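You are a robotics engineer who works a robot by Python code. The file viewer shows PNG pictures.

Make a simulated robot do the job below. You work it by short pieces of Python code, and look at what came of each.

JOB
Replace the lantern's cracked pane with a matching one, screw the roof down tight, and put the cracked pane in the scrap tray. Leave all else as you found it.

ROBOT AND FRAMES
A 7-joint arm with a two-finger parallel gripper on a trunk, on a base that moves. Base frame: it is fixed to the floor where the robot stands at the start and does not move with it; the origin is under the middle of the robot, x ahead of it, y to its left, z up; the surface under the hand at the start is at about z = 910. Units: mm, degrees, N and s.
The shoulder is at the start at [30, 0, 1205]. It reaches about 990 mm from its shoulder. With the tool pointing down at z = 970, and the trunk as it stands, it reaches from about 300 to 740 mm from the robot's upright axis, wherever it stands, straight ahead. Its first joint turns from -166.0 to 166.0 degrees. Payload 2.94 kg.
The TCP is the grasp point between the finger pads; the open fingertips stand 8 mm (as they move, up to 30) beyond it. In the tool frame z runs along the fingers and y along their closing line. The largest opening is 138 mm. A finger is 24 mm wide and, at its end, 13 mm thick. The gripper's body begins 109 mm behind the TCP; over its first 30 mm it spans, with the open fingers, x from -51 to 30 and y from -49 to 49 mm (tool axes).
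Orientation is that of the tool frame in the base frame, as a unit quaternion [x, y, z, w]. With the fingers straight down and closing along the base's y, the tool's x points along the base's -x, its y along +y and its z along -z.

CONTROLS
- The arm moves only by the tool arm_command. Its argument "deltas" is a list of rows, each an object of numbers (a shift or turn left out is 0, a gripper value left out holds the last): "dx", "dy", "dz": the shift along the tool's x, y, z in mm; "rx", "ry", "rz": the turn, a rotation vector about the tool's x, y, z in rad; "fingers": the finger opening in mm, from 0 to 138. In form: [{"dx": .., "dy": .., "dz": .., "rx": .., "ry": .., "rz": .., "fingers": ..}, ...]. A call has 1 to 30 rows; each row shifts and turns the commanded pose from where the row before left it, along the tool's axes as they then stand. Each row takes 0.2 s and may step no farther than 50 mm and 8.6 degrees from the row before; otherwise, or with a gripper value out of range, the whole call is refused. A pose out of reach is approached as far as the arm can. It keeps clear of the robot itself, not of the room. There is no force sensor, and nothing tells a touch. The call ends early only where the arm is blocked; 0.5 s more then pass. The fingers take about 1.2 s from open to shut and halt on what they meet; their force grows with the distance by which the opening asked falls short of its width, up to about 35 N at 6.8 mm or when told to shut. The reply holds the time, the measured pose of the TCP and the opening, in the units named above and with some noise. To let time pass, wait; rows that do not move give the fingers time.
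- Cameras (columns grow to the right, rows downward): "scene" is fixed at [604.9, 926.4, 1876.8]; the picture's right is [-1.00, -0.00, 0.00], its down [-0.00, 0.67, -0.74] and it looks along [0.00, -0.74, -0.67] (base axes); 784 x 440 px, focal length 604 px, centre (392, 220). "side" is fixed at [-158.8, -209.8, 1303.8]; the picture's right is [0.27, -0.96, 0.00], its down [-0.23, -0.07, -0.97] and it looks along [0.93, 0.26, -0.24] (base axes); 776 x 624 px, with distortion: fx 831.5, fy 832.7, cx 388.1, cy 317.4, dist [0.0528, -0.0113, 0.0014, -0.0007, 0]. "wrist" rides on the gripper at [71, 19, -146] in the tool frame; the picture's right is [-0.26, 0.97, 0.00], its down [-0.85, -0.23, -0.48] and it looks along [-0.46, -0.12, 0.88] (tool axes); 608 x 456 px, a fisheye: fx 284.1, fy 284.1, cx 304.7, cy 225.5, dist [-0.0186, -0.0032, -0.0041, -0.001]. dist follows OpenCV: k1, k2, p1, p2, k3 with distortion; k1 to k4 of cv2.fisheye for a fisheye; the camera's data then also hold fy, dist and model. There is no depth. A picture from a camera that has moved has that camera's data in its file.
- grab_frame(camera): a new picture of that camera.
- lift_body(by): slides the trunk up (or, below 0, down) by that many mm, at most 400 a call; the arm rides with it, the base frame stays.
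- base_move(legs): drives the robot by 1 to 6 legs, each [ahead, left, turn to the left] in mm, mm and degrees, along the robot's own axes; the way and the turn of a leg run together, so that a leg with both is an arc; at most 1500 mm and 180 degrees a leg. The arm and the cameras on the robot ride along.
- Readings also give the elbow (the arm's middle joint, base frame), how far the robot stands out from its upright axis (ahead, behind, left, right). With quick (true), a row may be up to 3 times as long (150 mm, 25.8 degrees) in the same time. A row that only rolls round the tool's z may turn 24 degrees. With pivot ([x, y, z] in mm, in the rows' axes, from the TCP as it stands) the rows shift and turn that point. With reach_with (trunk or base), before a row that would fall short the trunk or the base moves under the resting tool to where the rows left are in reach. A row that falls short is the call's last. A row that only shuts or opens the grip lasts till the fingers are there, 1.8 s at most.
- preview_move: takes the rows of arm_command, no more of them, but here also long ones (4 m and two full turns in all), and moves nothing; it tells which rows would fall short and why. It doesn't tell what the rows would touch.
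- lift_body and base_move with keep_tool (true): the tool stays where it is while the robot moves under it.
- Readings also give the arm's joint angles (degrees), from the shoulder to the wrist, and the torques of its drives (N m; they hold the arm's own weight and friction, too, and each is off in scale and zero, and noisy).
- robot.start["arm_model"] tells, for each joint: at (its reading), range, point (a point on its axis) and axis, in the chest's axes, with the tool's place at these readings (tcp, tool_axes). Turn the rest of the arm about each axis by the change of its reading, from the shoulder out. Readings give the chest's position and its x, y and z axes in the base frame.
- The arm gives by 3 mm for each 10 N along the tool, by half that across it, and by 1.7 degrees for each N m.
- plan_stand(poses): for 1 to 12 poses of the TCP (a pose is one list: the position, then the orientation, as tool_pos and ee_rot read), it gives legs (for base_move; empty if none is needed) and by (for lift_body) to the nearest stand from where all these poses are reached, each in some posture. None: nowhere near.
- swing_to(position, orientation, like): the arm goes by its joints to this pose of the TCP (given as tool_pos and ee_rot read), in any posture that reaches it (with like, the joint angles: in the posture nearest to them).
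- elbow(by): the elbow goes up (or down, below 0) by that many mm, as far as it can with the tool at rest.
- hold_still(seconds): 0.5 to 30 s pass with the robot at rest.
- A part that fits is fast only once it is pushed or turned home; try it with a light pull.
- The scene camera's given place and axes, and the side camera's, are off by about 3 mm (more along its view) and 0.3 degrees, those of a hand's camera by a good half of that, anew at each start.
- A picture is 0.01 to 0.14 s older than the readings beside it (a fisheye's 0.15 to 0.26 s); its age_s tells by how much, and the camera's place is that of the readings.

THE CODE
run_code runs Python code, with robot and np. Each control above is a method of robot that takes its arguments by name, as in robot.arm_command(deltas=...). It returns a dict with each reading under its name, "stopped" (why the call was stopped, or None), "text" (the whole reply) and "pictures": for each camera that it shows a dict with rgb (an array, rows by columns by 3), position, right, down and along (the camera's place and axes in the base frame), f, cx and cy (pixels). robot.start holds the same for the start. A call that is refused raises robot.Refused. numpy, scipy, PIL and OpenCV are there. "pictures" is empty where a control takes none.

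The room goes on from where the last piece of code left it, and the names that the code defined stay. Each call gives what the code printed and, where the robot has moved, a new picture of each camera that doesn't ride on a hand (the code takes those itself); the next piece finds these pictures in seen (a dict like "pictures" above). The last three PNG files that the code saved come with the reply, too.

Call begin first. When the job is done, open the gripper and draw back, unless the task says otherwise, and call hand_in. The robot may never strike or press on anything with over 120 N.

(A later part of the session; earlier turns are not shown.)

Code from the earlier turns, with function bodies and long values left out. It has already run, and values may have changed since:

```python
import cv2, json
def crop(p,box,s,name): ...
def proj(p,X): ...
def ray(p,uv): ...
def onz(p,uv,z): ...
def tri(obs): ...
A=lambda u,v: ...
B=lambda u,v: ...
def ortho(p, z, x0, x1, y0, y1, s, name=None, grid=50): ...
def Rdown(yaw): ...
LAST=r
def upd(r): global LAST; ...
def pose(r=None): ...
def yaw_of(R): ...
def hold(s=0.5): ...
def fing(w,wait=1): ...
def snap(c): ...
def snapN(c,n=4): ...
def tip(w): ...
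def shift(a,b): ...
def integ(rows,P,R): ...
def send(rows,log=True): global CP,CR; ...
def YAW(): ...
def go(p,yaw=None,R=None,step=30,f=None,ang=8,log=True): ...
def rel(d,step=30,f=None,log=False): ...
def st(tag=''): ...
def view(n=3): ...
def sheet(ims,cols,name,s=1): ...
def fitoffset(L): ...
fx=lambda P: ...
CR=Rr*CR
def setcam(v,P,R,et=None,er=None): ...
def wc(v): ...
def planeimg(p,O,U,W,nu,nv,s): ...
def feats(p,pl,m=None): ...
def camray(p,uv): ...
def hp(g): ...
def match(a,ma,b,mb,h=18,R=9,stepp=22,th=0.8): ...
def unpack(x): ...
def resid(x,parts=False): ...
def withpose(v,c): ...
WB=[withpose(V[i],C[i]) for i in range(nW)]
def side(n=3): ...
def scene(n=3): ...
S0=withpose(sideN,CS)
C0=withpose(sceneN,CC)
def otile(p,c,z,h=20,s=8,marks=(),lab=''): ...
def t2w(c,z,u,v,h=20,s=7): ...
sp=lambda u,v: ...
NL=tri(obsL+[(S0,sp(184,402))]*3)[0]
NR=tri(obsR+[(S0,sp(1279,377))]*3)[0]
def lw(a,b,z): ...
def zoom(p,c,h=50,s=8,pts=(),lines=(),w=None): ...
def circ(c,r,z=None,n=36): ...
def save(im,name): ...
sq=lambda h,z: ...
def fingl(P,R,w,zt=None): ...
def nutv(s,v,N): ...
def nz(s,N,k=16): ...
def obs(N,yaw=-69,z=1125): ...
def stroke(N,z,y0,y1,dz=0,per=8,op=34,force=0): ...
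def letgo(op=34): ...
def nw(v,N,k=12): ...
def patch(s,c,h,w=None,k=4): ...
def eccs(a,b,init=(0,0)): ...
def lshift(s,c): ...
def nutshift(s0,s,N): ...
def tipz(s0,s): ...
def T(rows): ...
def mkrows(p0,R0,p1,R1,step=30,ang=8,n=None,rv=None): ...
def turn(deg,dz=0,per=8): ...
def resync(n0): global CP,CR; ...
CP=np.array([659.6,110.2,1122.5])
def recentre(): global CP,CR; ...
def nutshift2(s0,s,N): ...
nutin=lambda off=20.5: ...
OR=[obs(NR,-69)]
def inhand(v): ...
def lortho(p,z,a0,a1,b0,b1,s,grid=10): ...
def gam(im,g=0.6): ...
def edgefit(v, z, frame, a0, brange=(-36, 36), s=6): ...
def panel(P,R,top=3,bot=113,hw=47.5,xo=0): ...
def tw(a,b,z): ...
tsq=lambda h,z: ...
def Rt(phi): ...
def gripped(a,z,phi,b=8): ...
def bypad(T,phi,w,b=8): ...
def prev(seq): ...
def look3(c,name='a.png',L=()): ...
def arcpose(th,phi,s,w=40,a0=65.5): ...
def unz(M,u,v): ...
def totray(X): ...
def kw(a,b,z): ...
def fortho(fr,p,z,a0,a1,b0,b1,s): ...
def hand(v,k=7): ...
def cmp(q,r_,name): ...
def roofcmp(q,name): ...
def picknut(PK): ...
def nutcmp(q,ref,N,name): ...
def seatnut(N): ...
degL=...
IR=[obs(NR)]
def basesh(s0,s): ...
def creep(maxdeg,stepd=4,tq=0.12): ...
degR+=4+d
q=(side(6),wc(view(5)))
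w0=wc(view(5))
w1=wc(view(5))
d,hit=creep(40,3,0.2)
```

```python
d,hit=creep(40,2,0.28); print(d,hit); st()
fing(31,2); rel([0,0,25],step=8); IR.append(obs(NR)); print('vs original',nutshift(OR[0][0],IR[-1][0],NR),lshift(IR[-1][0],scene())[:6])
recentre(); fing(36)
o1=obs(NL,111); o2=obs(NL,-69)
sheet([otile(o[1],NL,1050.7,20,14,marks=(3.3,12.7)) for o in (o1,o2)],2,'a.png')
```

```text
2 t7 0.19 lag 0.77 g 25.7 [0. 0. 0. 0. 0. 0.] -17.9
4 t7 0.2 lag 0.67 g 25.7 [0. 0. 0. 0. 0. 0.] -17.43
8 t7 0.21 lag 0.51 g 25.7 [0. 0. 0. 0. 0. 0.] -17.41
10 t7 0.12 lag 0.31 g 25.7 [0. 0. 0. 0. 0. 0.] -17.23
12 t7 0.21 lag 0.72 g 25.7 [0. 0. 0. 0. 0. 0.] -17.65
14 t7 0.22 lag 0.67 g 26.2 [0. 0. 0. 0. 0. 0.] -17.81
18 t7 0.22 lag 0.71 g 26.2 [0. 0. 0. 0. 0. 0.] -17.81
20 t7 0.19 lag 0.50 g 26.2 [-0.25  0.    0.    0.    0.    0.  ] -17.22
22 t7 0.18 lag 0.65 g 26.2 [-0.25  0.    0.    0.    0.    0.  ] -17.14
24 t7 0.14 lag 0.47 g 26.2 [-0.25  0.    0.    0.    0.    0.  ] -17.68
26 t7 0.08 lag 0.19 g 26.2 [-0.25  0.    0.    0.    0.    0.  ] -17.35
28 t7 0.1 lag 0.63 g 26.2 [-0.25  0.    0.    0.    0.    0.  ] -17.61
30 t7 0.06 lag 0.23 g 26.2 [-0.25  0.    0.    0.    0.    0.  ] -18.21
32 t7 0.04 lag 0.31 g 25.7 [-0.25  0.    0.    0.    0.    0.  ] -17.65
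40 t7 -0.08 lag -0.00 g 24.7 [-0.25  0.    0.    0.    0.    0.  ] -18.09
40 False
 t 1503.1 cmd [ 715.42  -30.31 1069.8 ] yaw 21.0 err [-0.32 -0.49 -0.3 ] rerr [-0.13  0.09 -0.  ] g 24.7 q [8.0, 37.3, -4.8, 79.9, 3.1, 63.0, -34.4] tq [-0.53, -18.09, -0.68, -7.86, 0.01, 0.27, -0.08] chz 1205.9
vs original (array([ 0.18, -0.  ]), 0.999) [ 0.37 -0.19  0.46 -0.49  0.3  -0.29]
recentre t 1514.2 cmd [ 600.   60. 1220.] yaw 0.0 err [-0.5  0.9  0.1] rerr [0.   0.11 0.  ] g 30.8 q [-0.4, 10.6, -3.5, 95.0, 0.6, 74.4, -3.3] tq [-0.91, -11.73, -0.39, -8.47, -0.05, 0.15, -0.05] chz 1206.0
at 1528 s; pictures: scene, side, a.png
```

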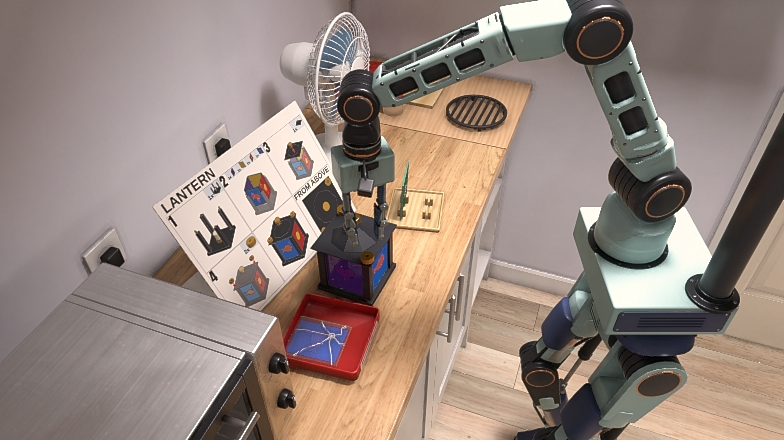

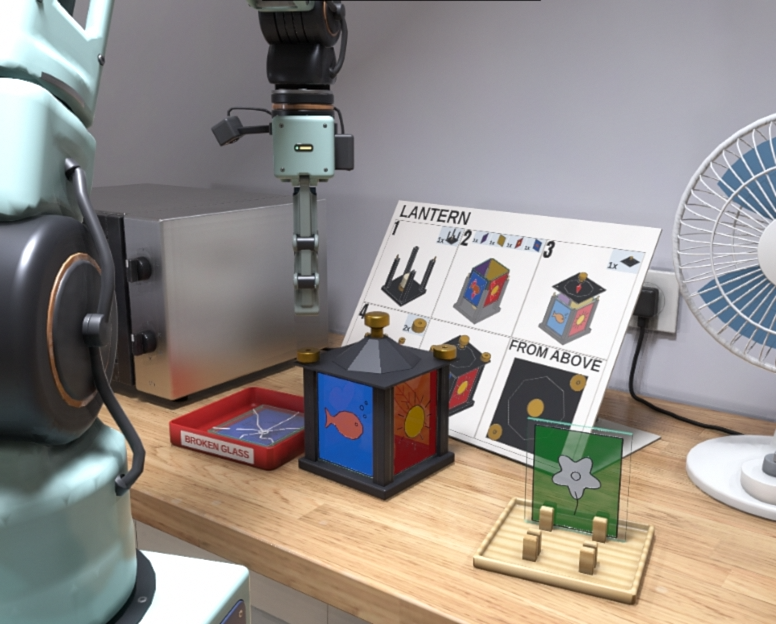

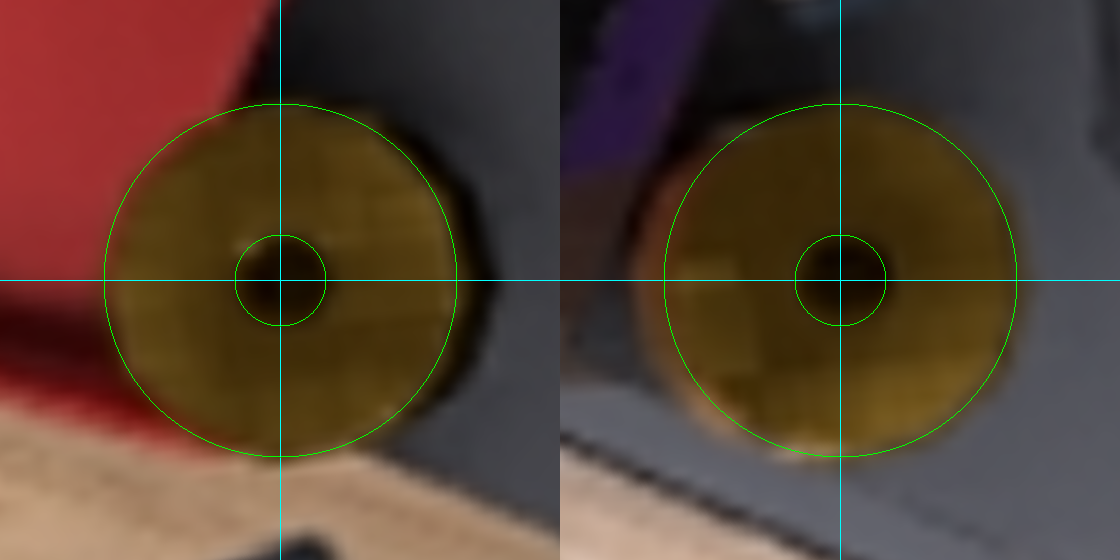

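```python
go([CP[0],CP[1],1160]); go([NR[0],NR[1],1160],30)
stroke(NR,1070.0,107,106.5,0)
s0=side(2)
for i in range(6):
    turn(-1,0,1); hold(.5); print(i+1,LAST['joint torques'][6],LAST['grip_width'],basesh(s0,side(1)))
    if LAST['joint torques'][6]>0.17: break
fing(32,2); rel([0,0,25],step=8); st()
```

```text
grip t 1538.7 cmd [ 715.44  -30.33 1070.  ] yaw 107.0 err [ 0.56 -0.27 -0.8 ] rerr [-0.   -0.   -0.17] g 24.6 q [22.0, 38.1, 16.7, 79.9, -11.4, 63.6, -110.4] tq [-0.18, -17.73, 0.69, -7.48, -0.35, 0.66, -0.12] chz 1206.0
end  t 1539.2 cmd [ 715.44  -30.33 1070.  ] yaw 106.5 err [ 0.66 -0.37 -0.8 ] rerr [-0.09  0.07 -0.24] g 24.6 q [21.9, 38.1, 16.6, 79.8, -11.3, 63.6, -110.0] tq [-0.85, -17.23, 0.61, -8.05, -0.16, 0.45, -0.01] chz 1206.0
1 -0.02 24.1 [0. 0. 0. 0. 0. 0.]
2 0.02 24.1 [0. 0. 0. 0. 0. 0.]
3 0.09 24.1 [0. 0. 0. 0. 0. 0.]
4 0.08 24.1 [0. 0. 0. 0. 0. 0.]
5 0.09 24.1 [0. 0. 0. 0. 0. 0.]
6 0.1 24.1 [0. 0. 0. 0. 0. 0.]
 t 1547.0 cmd [ 715.44  -30.33 1095.  ] yaw 100.5 err [0.06 0.63 0.8 ] rerr [-0.01  0.16 -0.18] g 32.3 q [21.2, 36.6, 15.6, 77.9, -10.1, 67.0, -104.9] tq [-1.01, -17.44, 1.15, -8.41, -0.07, 0.21, -0.08] chz 1205.9
at 1547 s; pictures: scene, side
```

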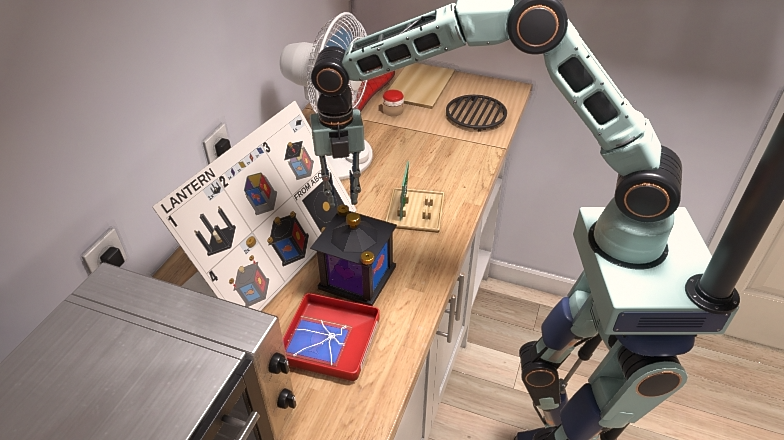

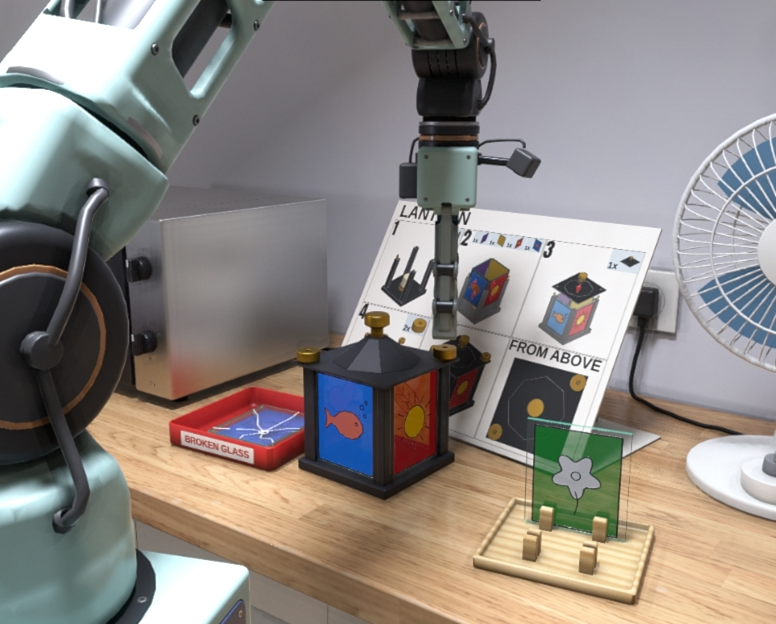

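```python
stroke(NR,1070.0,104.5,104,0)
s0=side(2)
for i in range(10):
    turn(-2,0,2); a=LAST['joint torques'][6]; hold(.5); sh=basesh(s0,side(1)); print(2*i+2,a,LAST['joint torques'][6],LAST['grip_width'],sh)
    if LAST['joint torques'][6]>0.2 or np.abs(sh).max()>1.2: break
fing(32,2); rel([0,0,25],step=8); st()
```

```text
grip t 1551.3 cmd [ 715.44  -30.33 1070.  ] yaw 104.5 err [ 0.96 -0.67 -0.6 ] rerr [-0.05 -0.25 -0.28] g 24.6 q [21.8, 37.9, 16.2, 80.3, -11.1, 63.0, -108.1] tq [-0.54, -17.94, 0.98, -7.59, -0.23, 0.69, -0.12] chz 1205.9
end  t 1552.1 cmd [ 715.44  -30.33 1070.  ] yaw 104.0 err [ 0.96 -0.57 -0.6 ] rerr [-0.14 -0.18 -0.2 ] g 24.6 q [21.6, 38.0, 16.1, 80.1, -11.0, 63.3, -107.6] tq [-0.9, -17.33, 0.64, -6.93, -0.25, 1.08, -0.11] chz 1206.0
2 0.11 0.06 24.2 [0. 0. 0. 0. 0. 0.]
4 0.21 0.09 24.2 [0. 0. 0. 0. 0. 0.]
6 0.23 0.1 24.2 [0. 0. 0. 0. 0. 0.]
8 0.25 0.1 24.2 [0. 0. 0. 0. 0. 0.]
10 0.24 0.1 24.2 [0. 0. 0. 0. 0. 0.]
12 0.26 0.1 24.2 [-0.25  0.    0.    0.    0.    0.  ]
14 0.27 0.13 24.2 [-0.25  0.    0.    0.    0.    0.  ]
16 0.27 0.1 24.5 [-0.25  0.    0.    0.    0.    0.  ]
18 0.15 0.08 24.5 [-0.25  0.    0.    0.    0.    0.  ]
20 0.27 0.14 24.5 [-0.25  0.    0.    0.    0.    0.  ]
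 t 1564.2 cmd [ 715.44  -30.33 1095.  ] yaw 84.0 err [-0.74  0.93 -0.8 ] rerr [ 0.07 -0.25 -0.17] g 32.6 q [19.0, 36.1, 12.1, 78.3, -7.7, 66.2, -89.9] tq [-1.01, -17.06, 0.88, -8.38, -0.06, 0.16, -0.04] chz 1205.9
at 1564 s; pictures: scene, side
```

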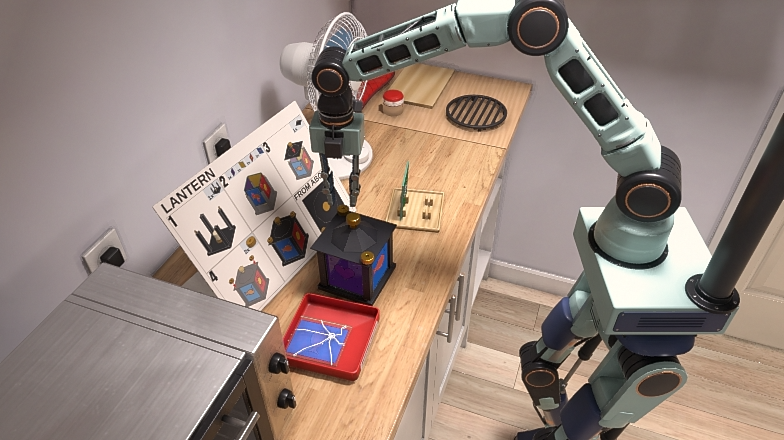

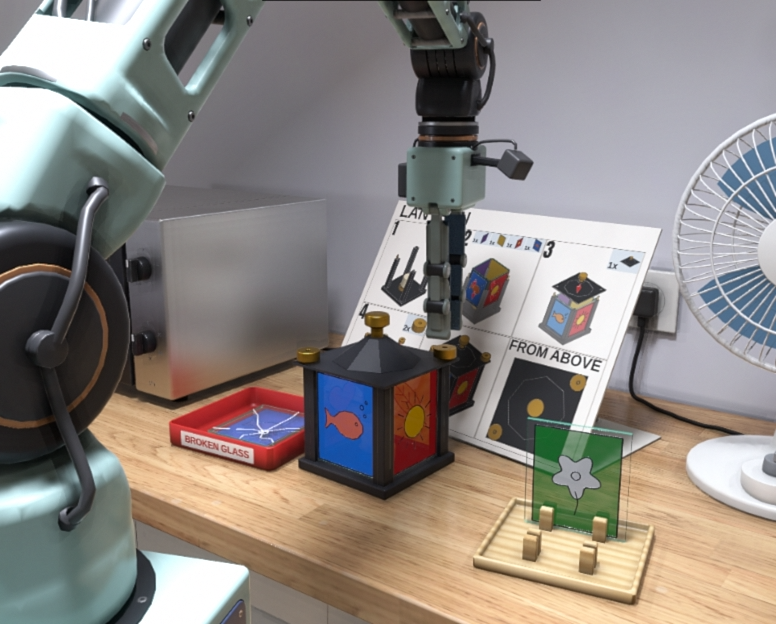

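```python
recentre(); fing(36)
NL3=NL+[0,-0.3,0]
stroke(NL3,1071.0,111,21,-0.25); d,hit=creep(90,6,0.1); degL+=90+d; print(degL,hit)
if not hit:
    letgo(); stroke(NL3,1070.5,111,107,0); d,hit=creep(176,4,0.2); degL+=4+d; print(degL,hit)
st()
```

```text
recentre t 1568.7 cmd [ 600.   60. 1220.] yaw -0.0 err [-0.1 -0.1 -0.6] rerr [-0.23  0.11  0.  ] g 32.6 q [4.5, 10.7, 2.2, 94.8, -0.7, 74.7, -2.2] tq [-0.94, -11.68, -0.23, -8.58, -0.06, 0.15, -0.06] chz 1206.0
grip t 1578.5 cmd [ 660.73  110.38 1071.  ] yaw 111.0 err [-0.03 -0.08 -0.3 ] rerr [-0.16 -0.03 -0.06] g 24.0 q [8.0, 28.2, 15.0, 96.2, -8.5, 56.8, -100.8] tq [-0.76, -15.36, 0.98, -7.49, -0.02, 0.09, -0.07] chz 1205.8
end  t 1581.3 cmd [ 660.73  110.38 1070.7 ] yaw 21.0 err [ 0.37 -0.28 -0.3 ] rerr [-0.04  0.23 -0.15] g 24.0 q [-5.8, 27.6, -3.2, 96.0, 1.8, 56.4, -19.0] tq [-1.44, -15.15, -0.84, -7.76, -0.03, 0.13, -0.01] chz 1205.8
60 t7 0.0 lag -0.02 g 24.0 [0. 0. 0. 0. 0. 0.] -14.87
1350 False
grip t 1599.8 cmd [ 660.73  110.38 1070.5 ] yaw 111.0 err [ 0.57 -0.48 -0.1 ] rerr [-0.   -0.   -0.06] g 23.9 q [6.6, 28.0, 13.0, 96.2, -7.3, 56.6, -102.1] tq [-0.79, -15.53, 0.57, -7.41, -0.13, 0.15, -0.04] chz 1205.8
end  t 1600.4 cmd [ 660.73  110.38 1070.5 ] yaw 107.0 err [ 0.57 -0.48 -0.1 ] rerr [-0.   -0.   -0.01] g 23.9 q [6.0, 28.0, 12.2, 96.2, -6.8, 56.6, -98.4] tq [-1.31, -15.53, 0.35, -7.75, 0.01, 0.15, -0.02] chz 1205.8
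20 t7 -0.03 lag 0.24 g 23.9 [0. 0. 0. 0. 0. 0.] -15.74
40 t7 0.0 lag 0.15 g 23.9 [0. 0. 0. 0. 0. 0.] -15.55
60 t7 -0.02 lag 0.12 g 23.9 [0. 0. 0. 0. 0. 0.] -15.4
80 t7 0.0 lag 0.06 g 23.9 [0.   0.   0.25 0.   0.   0.  ] -15.28
88 t7 0.04 lag 0.10 g 23.9 [0. 0. 0. 0. 0. 0.] -15.13
92 t7 0.06 lag 0.16 g 23.9 [0.   0.25 0.   0.   0.   0.  ] -15.01
96 t7 0.04 lag 0.12 g 23.9 [0.   0.   0.25 0.   0.   0.  ] -15.74
100 t7 0.08 lag 0.09 g 23.9 [0. 0. 0. 0. 0. 0.] -15.05
104 t7 0.04 lag 0.30 g 23.9 [0.   0.25 0.   0.   0.   0.  ] -14.98
108 t7 0.08 lag 0.18 g 23.9 [0.   0.25 0.   0.   0.   0.  ] -15.23
112 t7 0.07 lag 0.05 g 23.9 [0.   0.25 0.   0.   0.   0.  ] -15.25
116 t7 0.09 lag 0.26 g 23.9 [0.   0.25 0.25 0.25 0.   0.  ] -15.21
120 t7 0.1 lag 0.12 g 23.9 [0.   0.25 0.25 0.25 0.   0.  ] -15.28
124 t7 0.07 lag 0.43 g 23.9 [0.   0.25 0.25 0.25 0.   0.  ] -15.12
128 t7 0.09 lag 0.36 g 23.9 [0.   0.25 0.25 0.25 0.   0.  ] -15.07
132 t7 0.13 lag 0.49 g 23.9 [0.25 0.25 0.25 0.25 0.   0.  ] -14.87
136 t7 0.12 lag 0.37 g 23.9 [0.25 0.25 0.25 0.25 0.   0.  ] -14.82
140 t7 0.13 lag 0.45 g 23.9 [0.25 0.25 0.25 0.25 0.   0.  ] -15.4
144 t7 0.13 lag 0.36 g 23.9 [0.25 0.25 0.25 0.25 0.   0.  ] -14.85
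148 t7 0.11 lag 0.37 g 23.9 [0.25 0.25 0.25 0.25 0.   0.  ] -15.27
152 t7 0.16 lag 0.41 g 23.9 [0.25 0.25 0.25 0.25 0.   0.  ] -15.22
156 t7 0.16 lag 0.56 g 23.9 [0.25 0.25 0.25 0.25 0.   0.  ] -15.04
160 t7 0.15 lag 0.25 g 23.9 [0.25 0.25 0.25 0.25 0.   0.  ] -14.42
164 t7 0.19 lag 0.51 g 23.9 [0.25 0.25 0.25 0.25 0.   0.  ] -14.71
168 t7 0.15 lag 0.30 g 23.9 [0.25 0.25 0.25 0.25 0.   0.  ] -14.48
172 t7 0.19 lag 0.39 g 23.9 [0.25 0.25 0.25 0.25 0.   0.  ] -14.89
176 t7 0.21 lag 0.47 g 23.9 [0.25 0.25 0.25 0.25 0.   0.  ] -14.49
1530 True
 t 1623.2 cmd [ 660.73  110.38 1070.  ] yaw -69.0 err [-0.23  0.32  1.6 ] rerr [-0.09  0.06  0.47] g 23.9 q [-22.4, 29.6, -25.3, 96.1, 14.4, 57.7, 60.6] tq [-1.26, -14.49, -2.34, -7.84, 0.24, 0.27, 0.21] chz 1205.2
at 1623 s; pictures: scene, side
```

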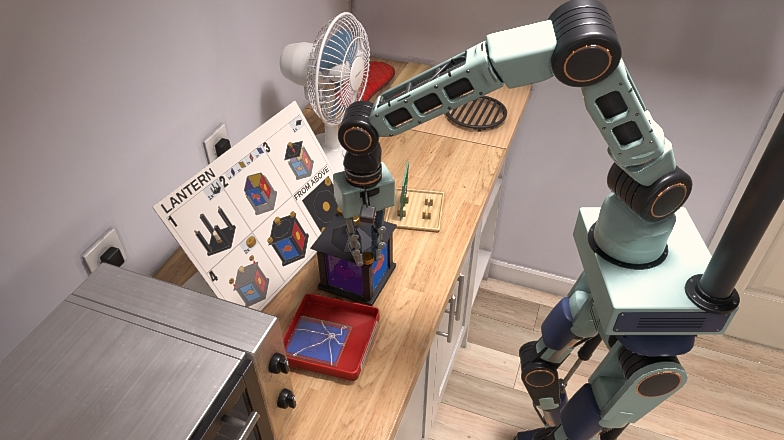

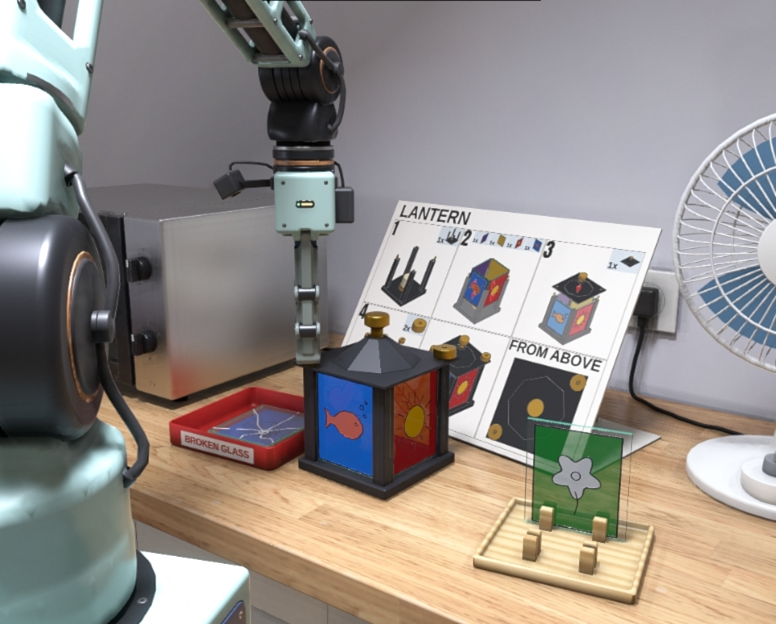

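```python
d,hit=creep(21,3,0.245); print(d,hit)
fing(32,2); rel([0,0,25],step=8); fL=obs(NL)
go([CP[0],CP[1],1150],-24,f=138); go([640,40,1150],-24); fv=wc(view(5))
recentre(); go([520,-90,1260],0); hold(2)
sF=side(6); cF=scene(6)
print('nut heights vs start',nutshift(S0,sF,NL),nutshift(S0,sF,NR),'lantern',basesh(S0,sF))
sheet([zoom(s_,lw(0,0,1000),100,4.4,w=100) for s_ in (S0,sF)],2,'a.png')
sheet([cv2.resize(v_['rgb'],None,fx=1.5,fy=1.5,interpolation=cv2.INTER_CUBIC) for v_ in (WB[4],fv)],2,'b.png')
df=lambda a,b:np.clip(np.abs(a['rgb'].astype(int)-b['rgb'].astype(int))*3,0,255).astype(np.uint8)
save(np.vstack([df(C0,cF)[:,:776],df(S0,sF)]),'c.png'); st()
```

```text
3 t7 0.2 lag 0.36 g 23.9 [0. 0. 0. 0. 0. 0.] -14.62
6 t7 0.19 lag 0.25 g 23.9 [0. 0. 0. 0. 0. 0.] -14.55
9 t7 0.18 lag 0.56 g 23.9 [0. 0. 0. 0. 0. 0.] -14.55
12 t7 0.19 lag 0.38 g 23.9 [0. 0. 0. 0. 0. 0.] -14.65
15 t7 0.24 lag 0.63 g 23.9 [0. 0. 0. 0. 0. 0.] -13.65
18 t7 0.22 lag 0.47 g 23.9 [0. 0. 0. 0. 0. 0.] -13.22
21 t7 0.23 lag 0.39 g 23.9 [0. 0. 0. 0. 0. 0.] -13.01
21 False
recentre t 1638.3 cmd [ 600.   60. 1220.] yaw 0.0 err [ 0.1 -0.4 -0.1] rerr [0.   0.11 0.23] g 137.7 q [-0.2, 10.7, -3.4, 94.9, 0.7, 74.6, -3.4] tq [-1.03, -11.76, -0.37, -8.44, -0.06, 0.15, -0.07] chz 1204.4
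nut heights vs start (array([ 0.59, -0.44]), 0.99) (array([0.05, 0.04]), 0.999) lantern [ 0.5   0.    0.25  0.25  0.   -0.5 ]
 t 1642.0 cmd [ 520.  -90. 1260.] yaw 0.0 err [-0.1  0.8  0.7] rerr [0.   0.11 0.11] g 137.7 q [12.7, 3.0, -12.8, 97.6, 0.7, 79.5, -25.6] tq [-0.84, -9.12, -0.3, -8.75, -0.07, 0.15, -0.04] chz 1204.4
at 1642 s; pictures: scene, side, a.png, b.png, c.png
```

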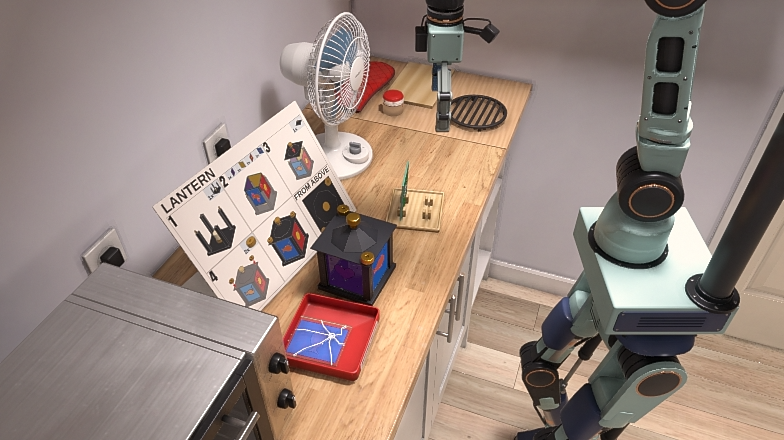

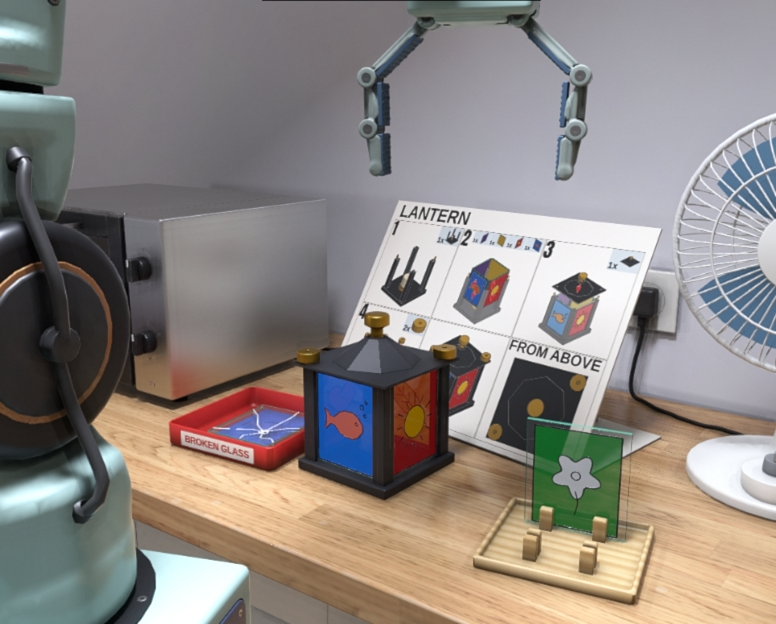

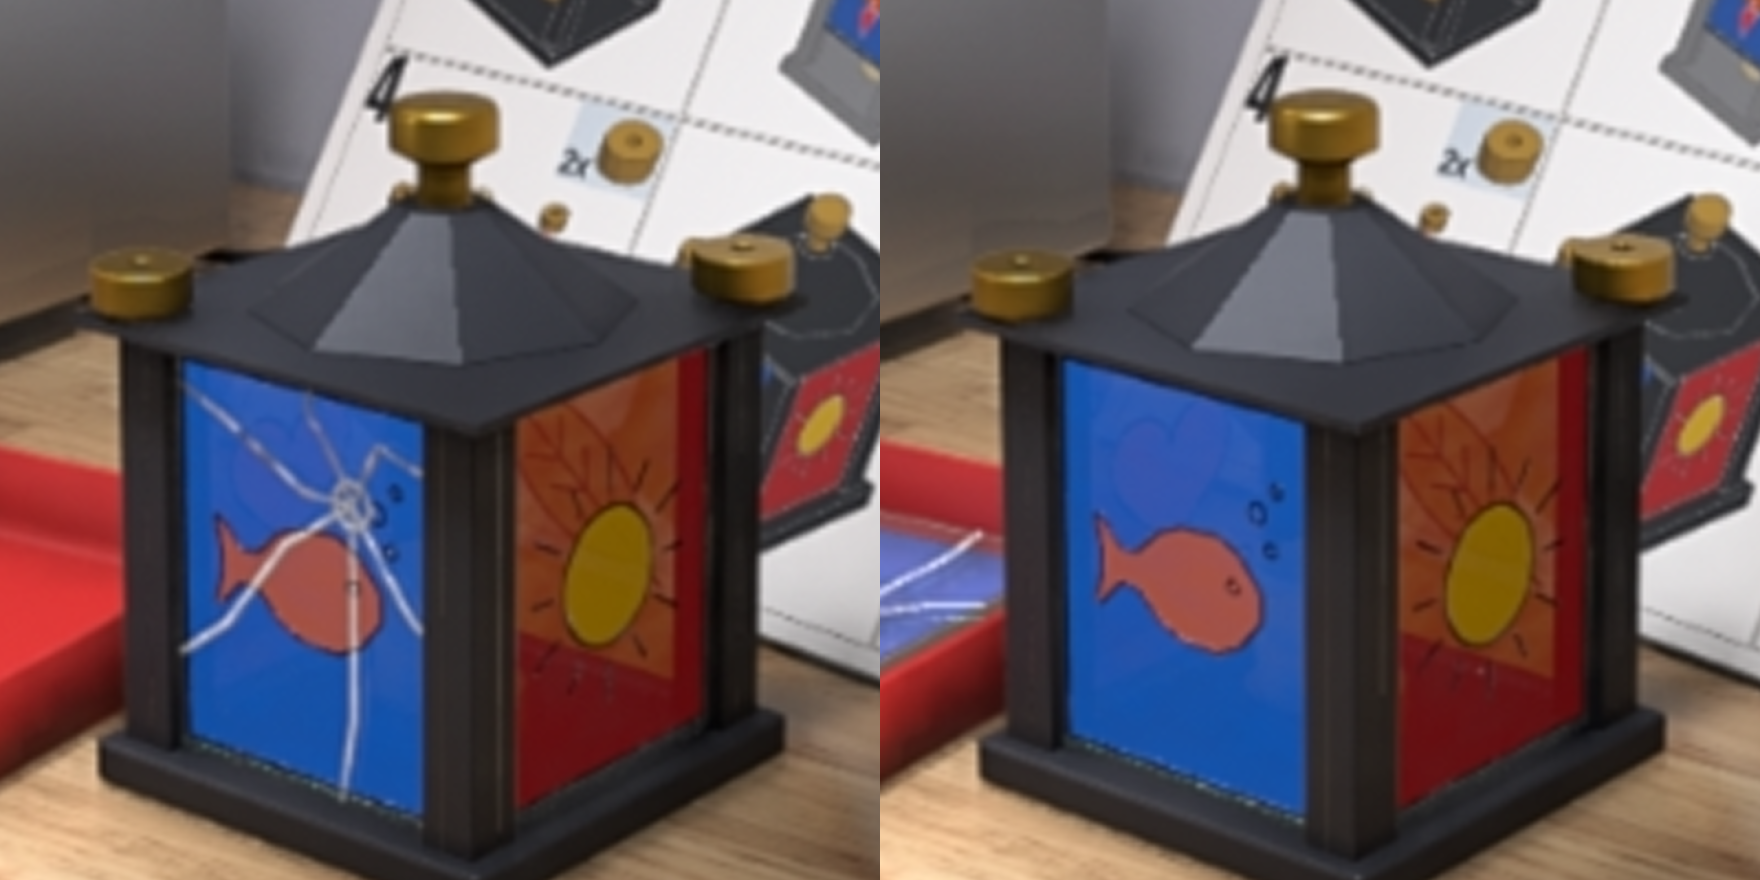

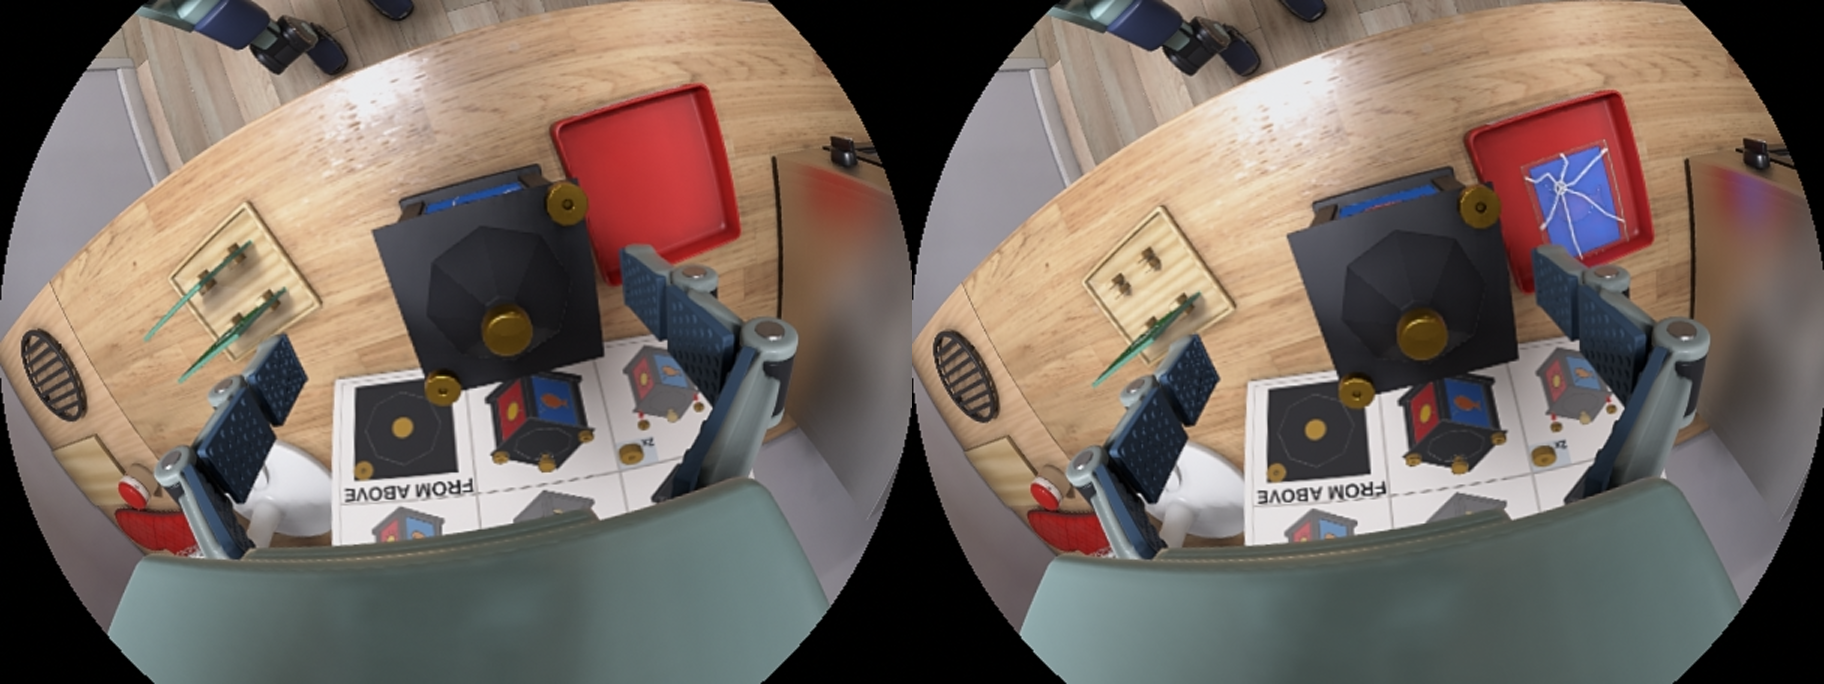

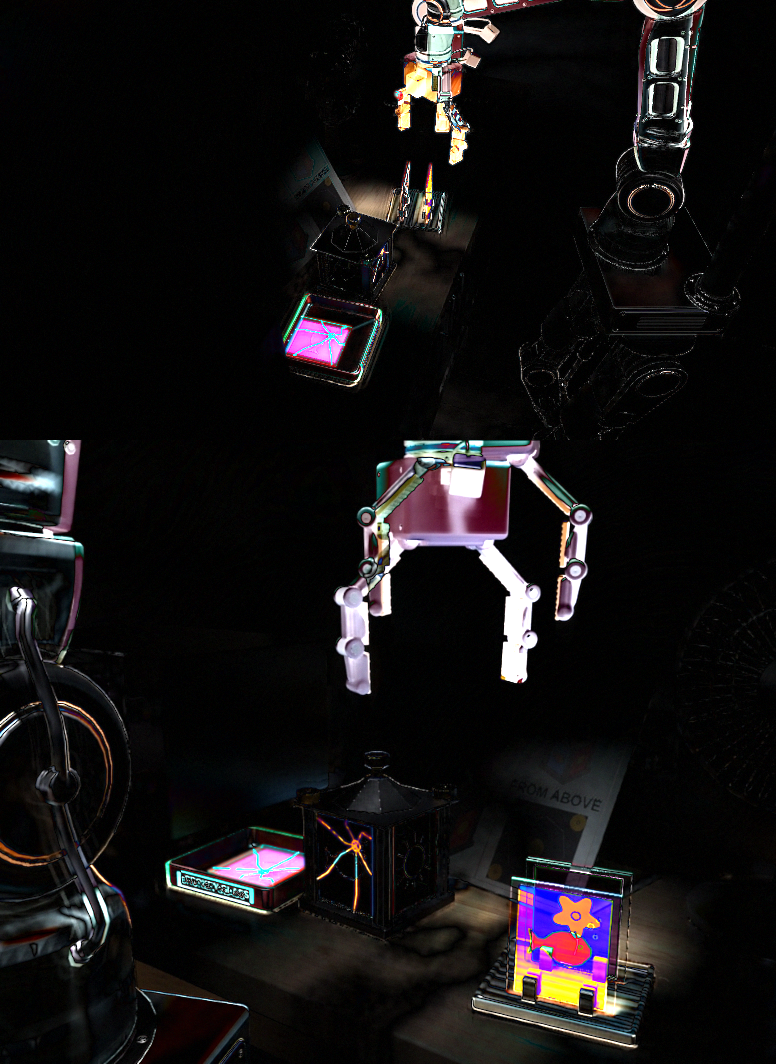

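Request:
hand_in()

```text
Handed in.
```

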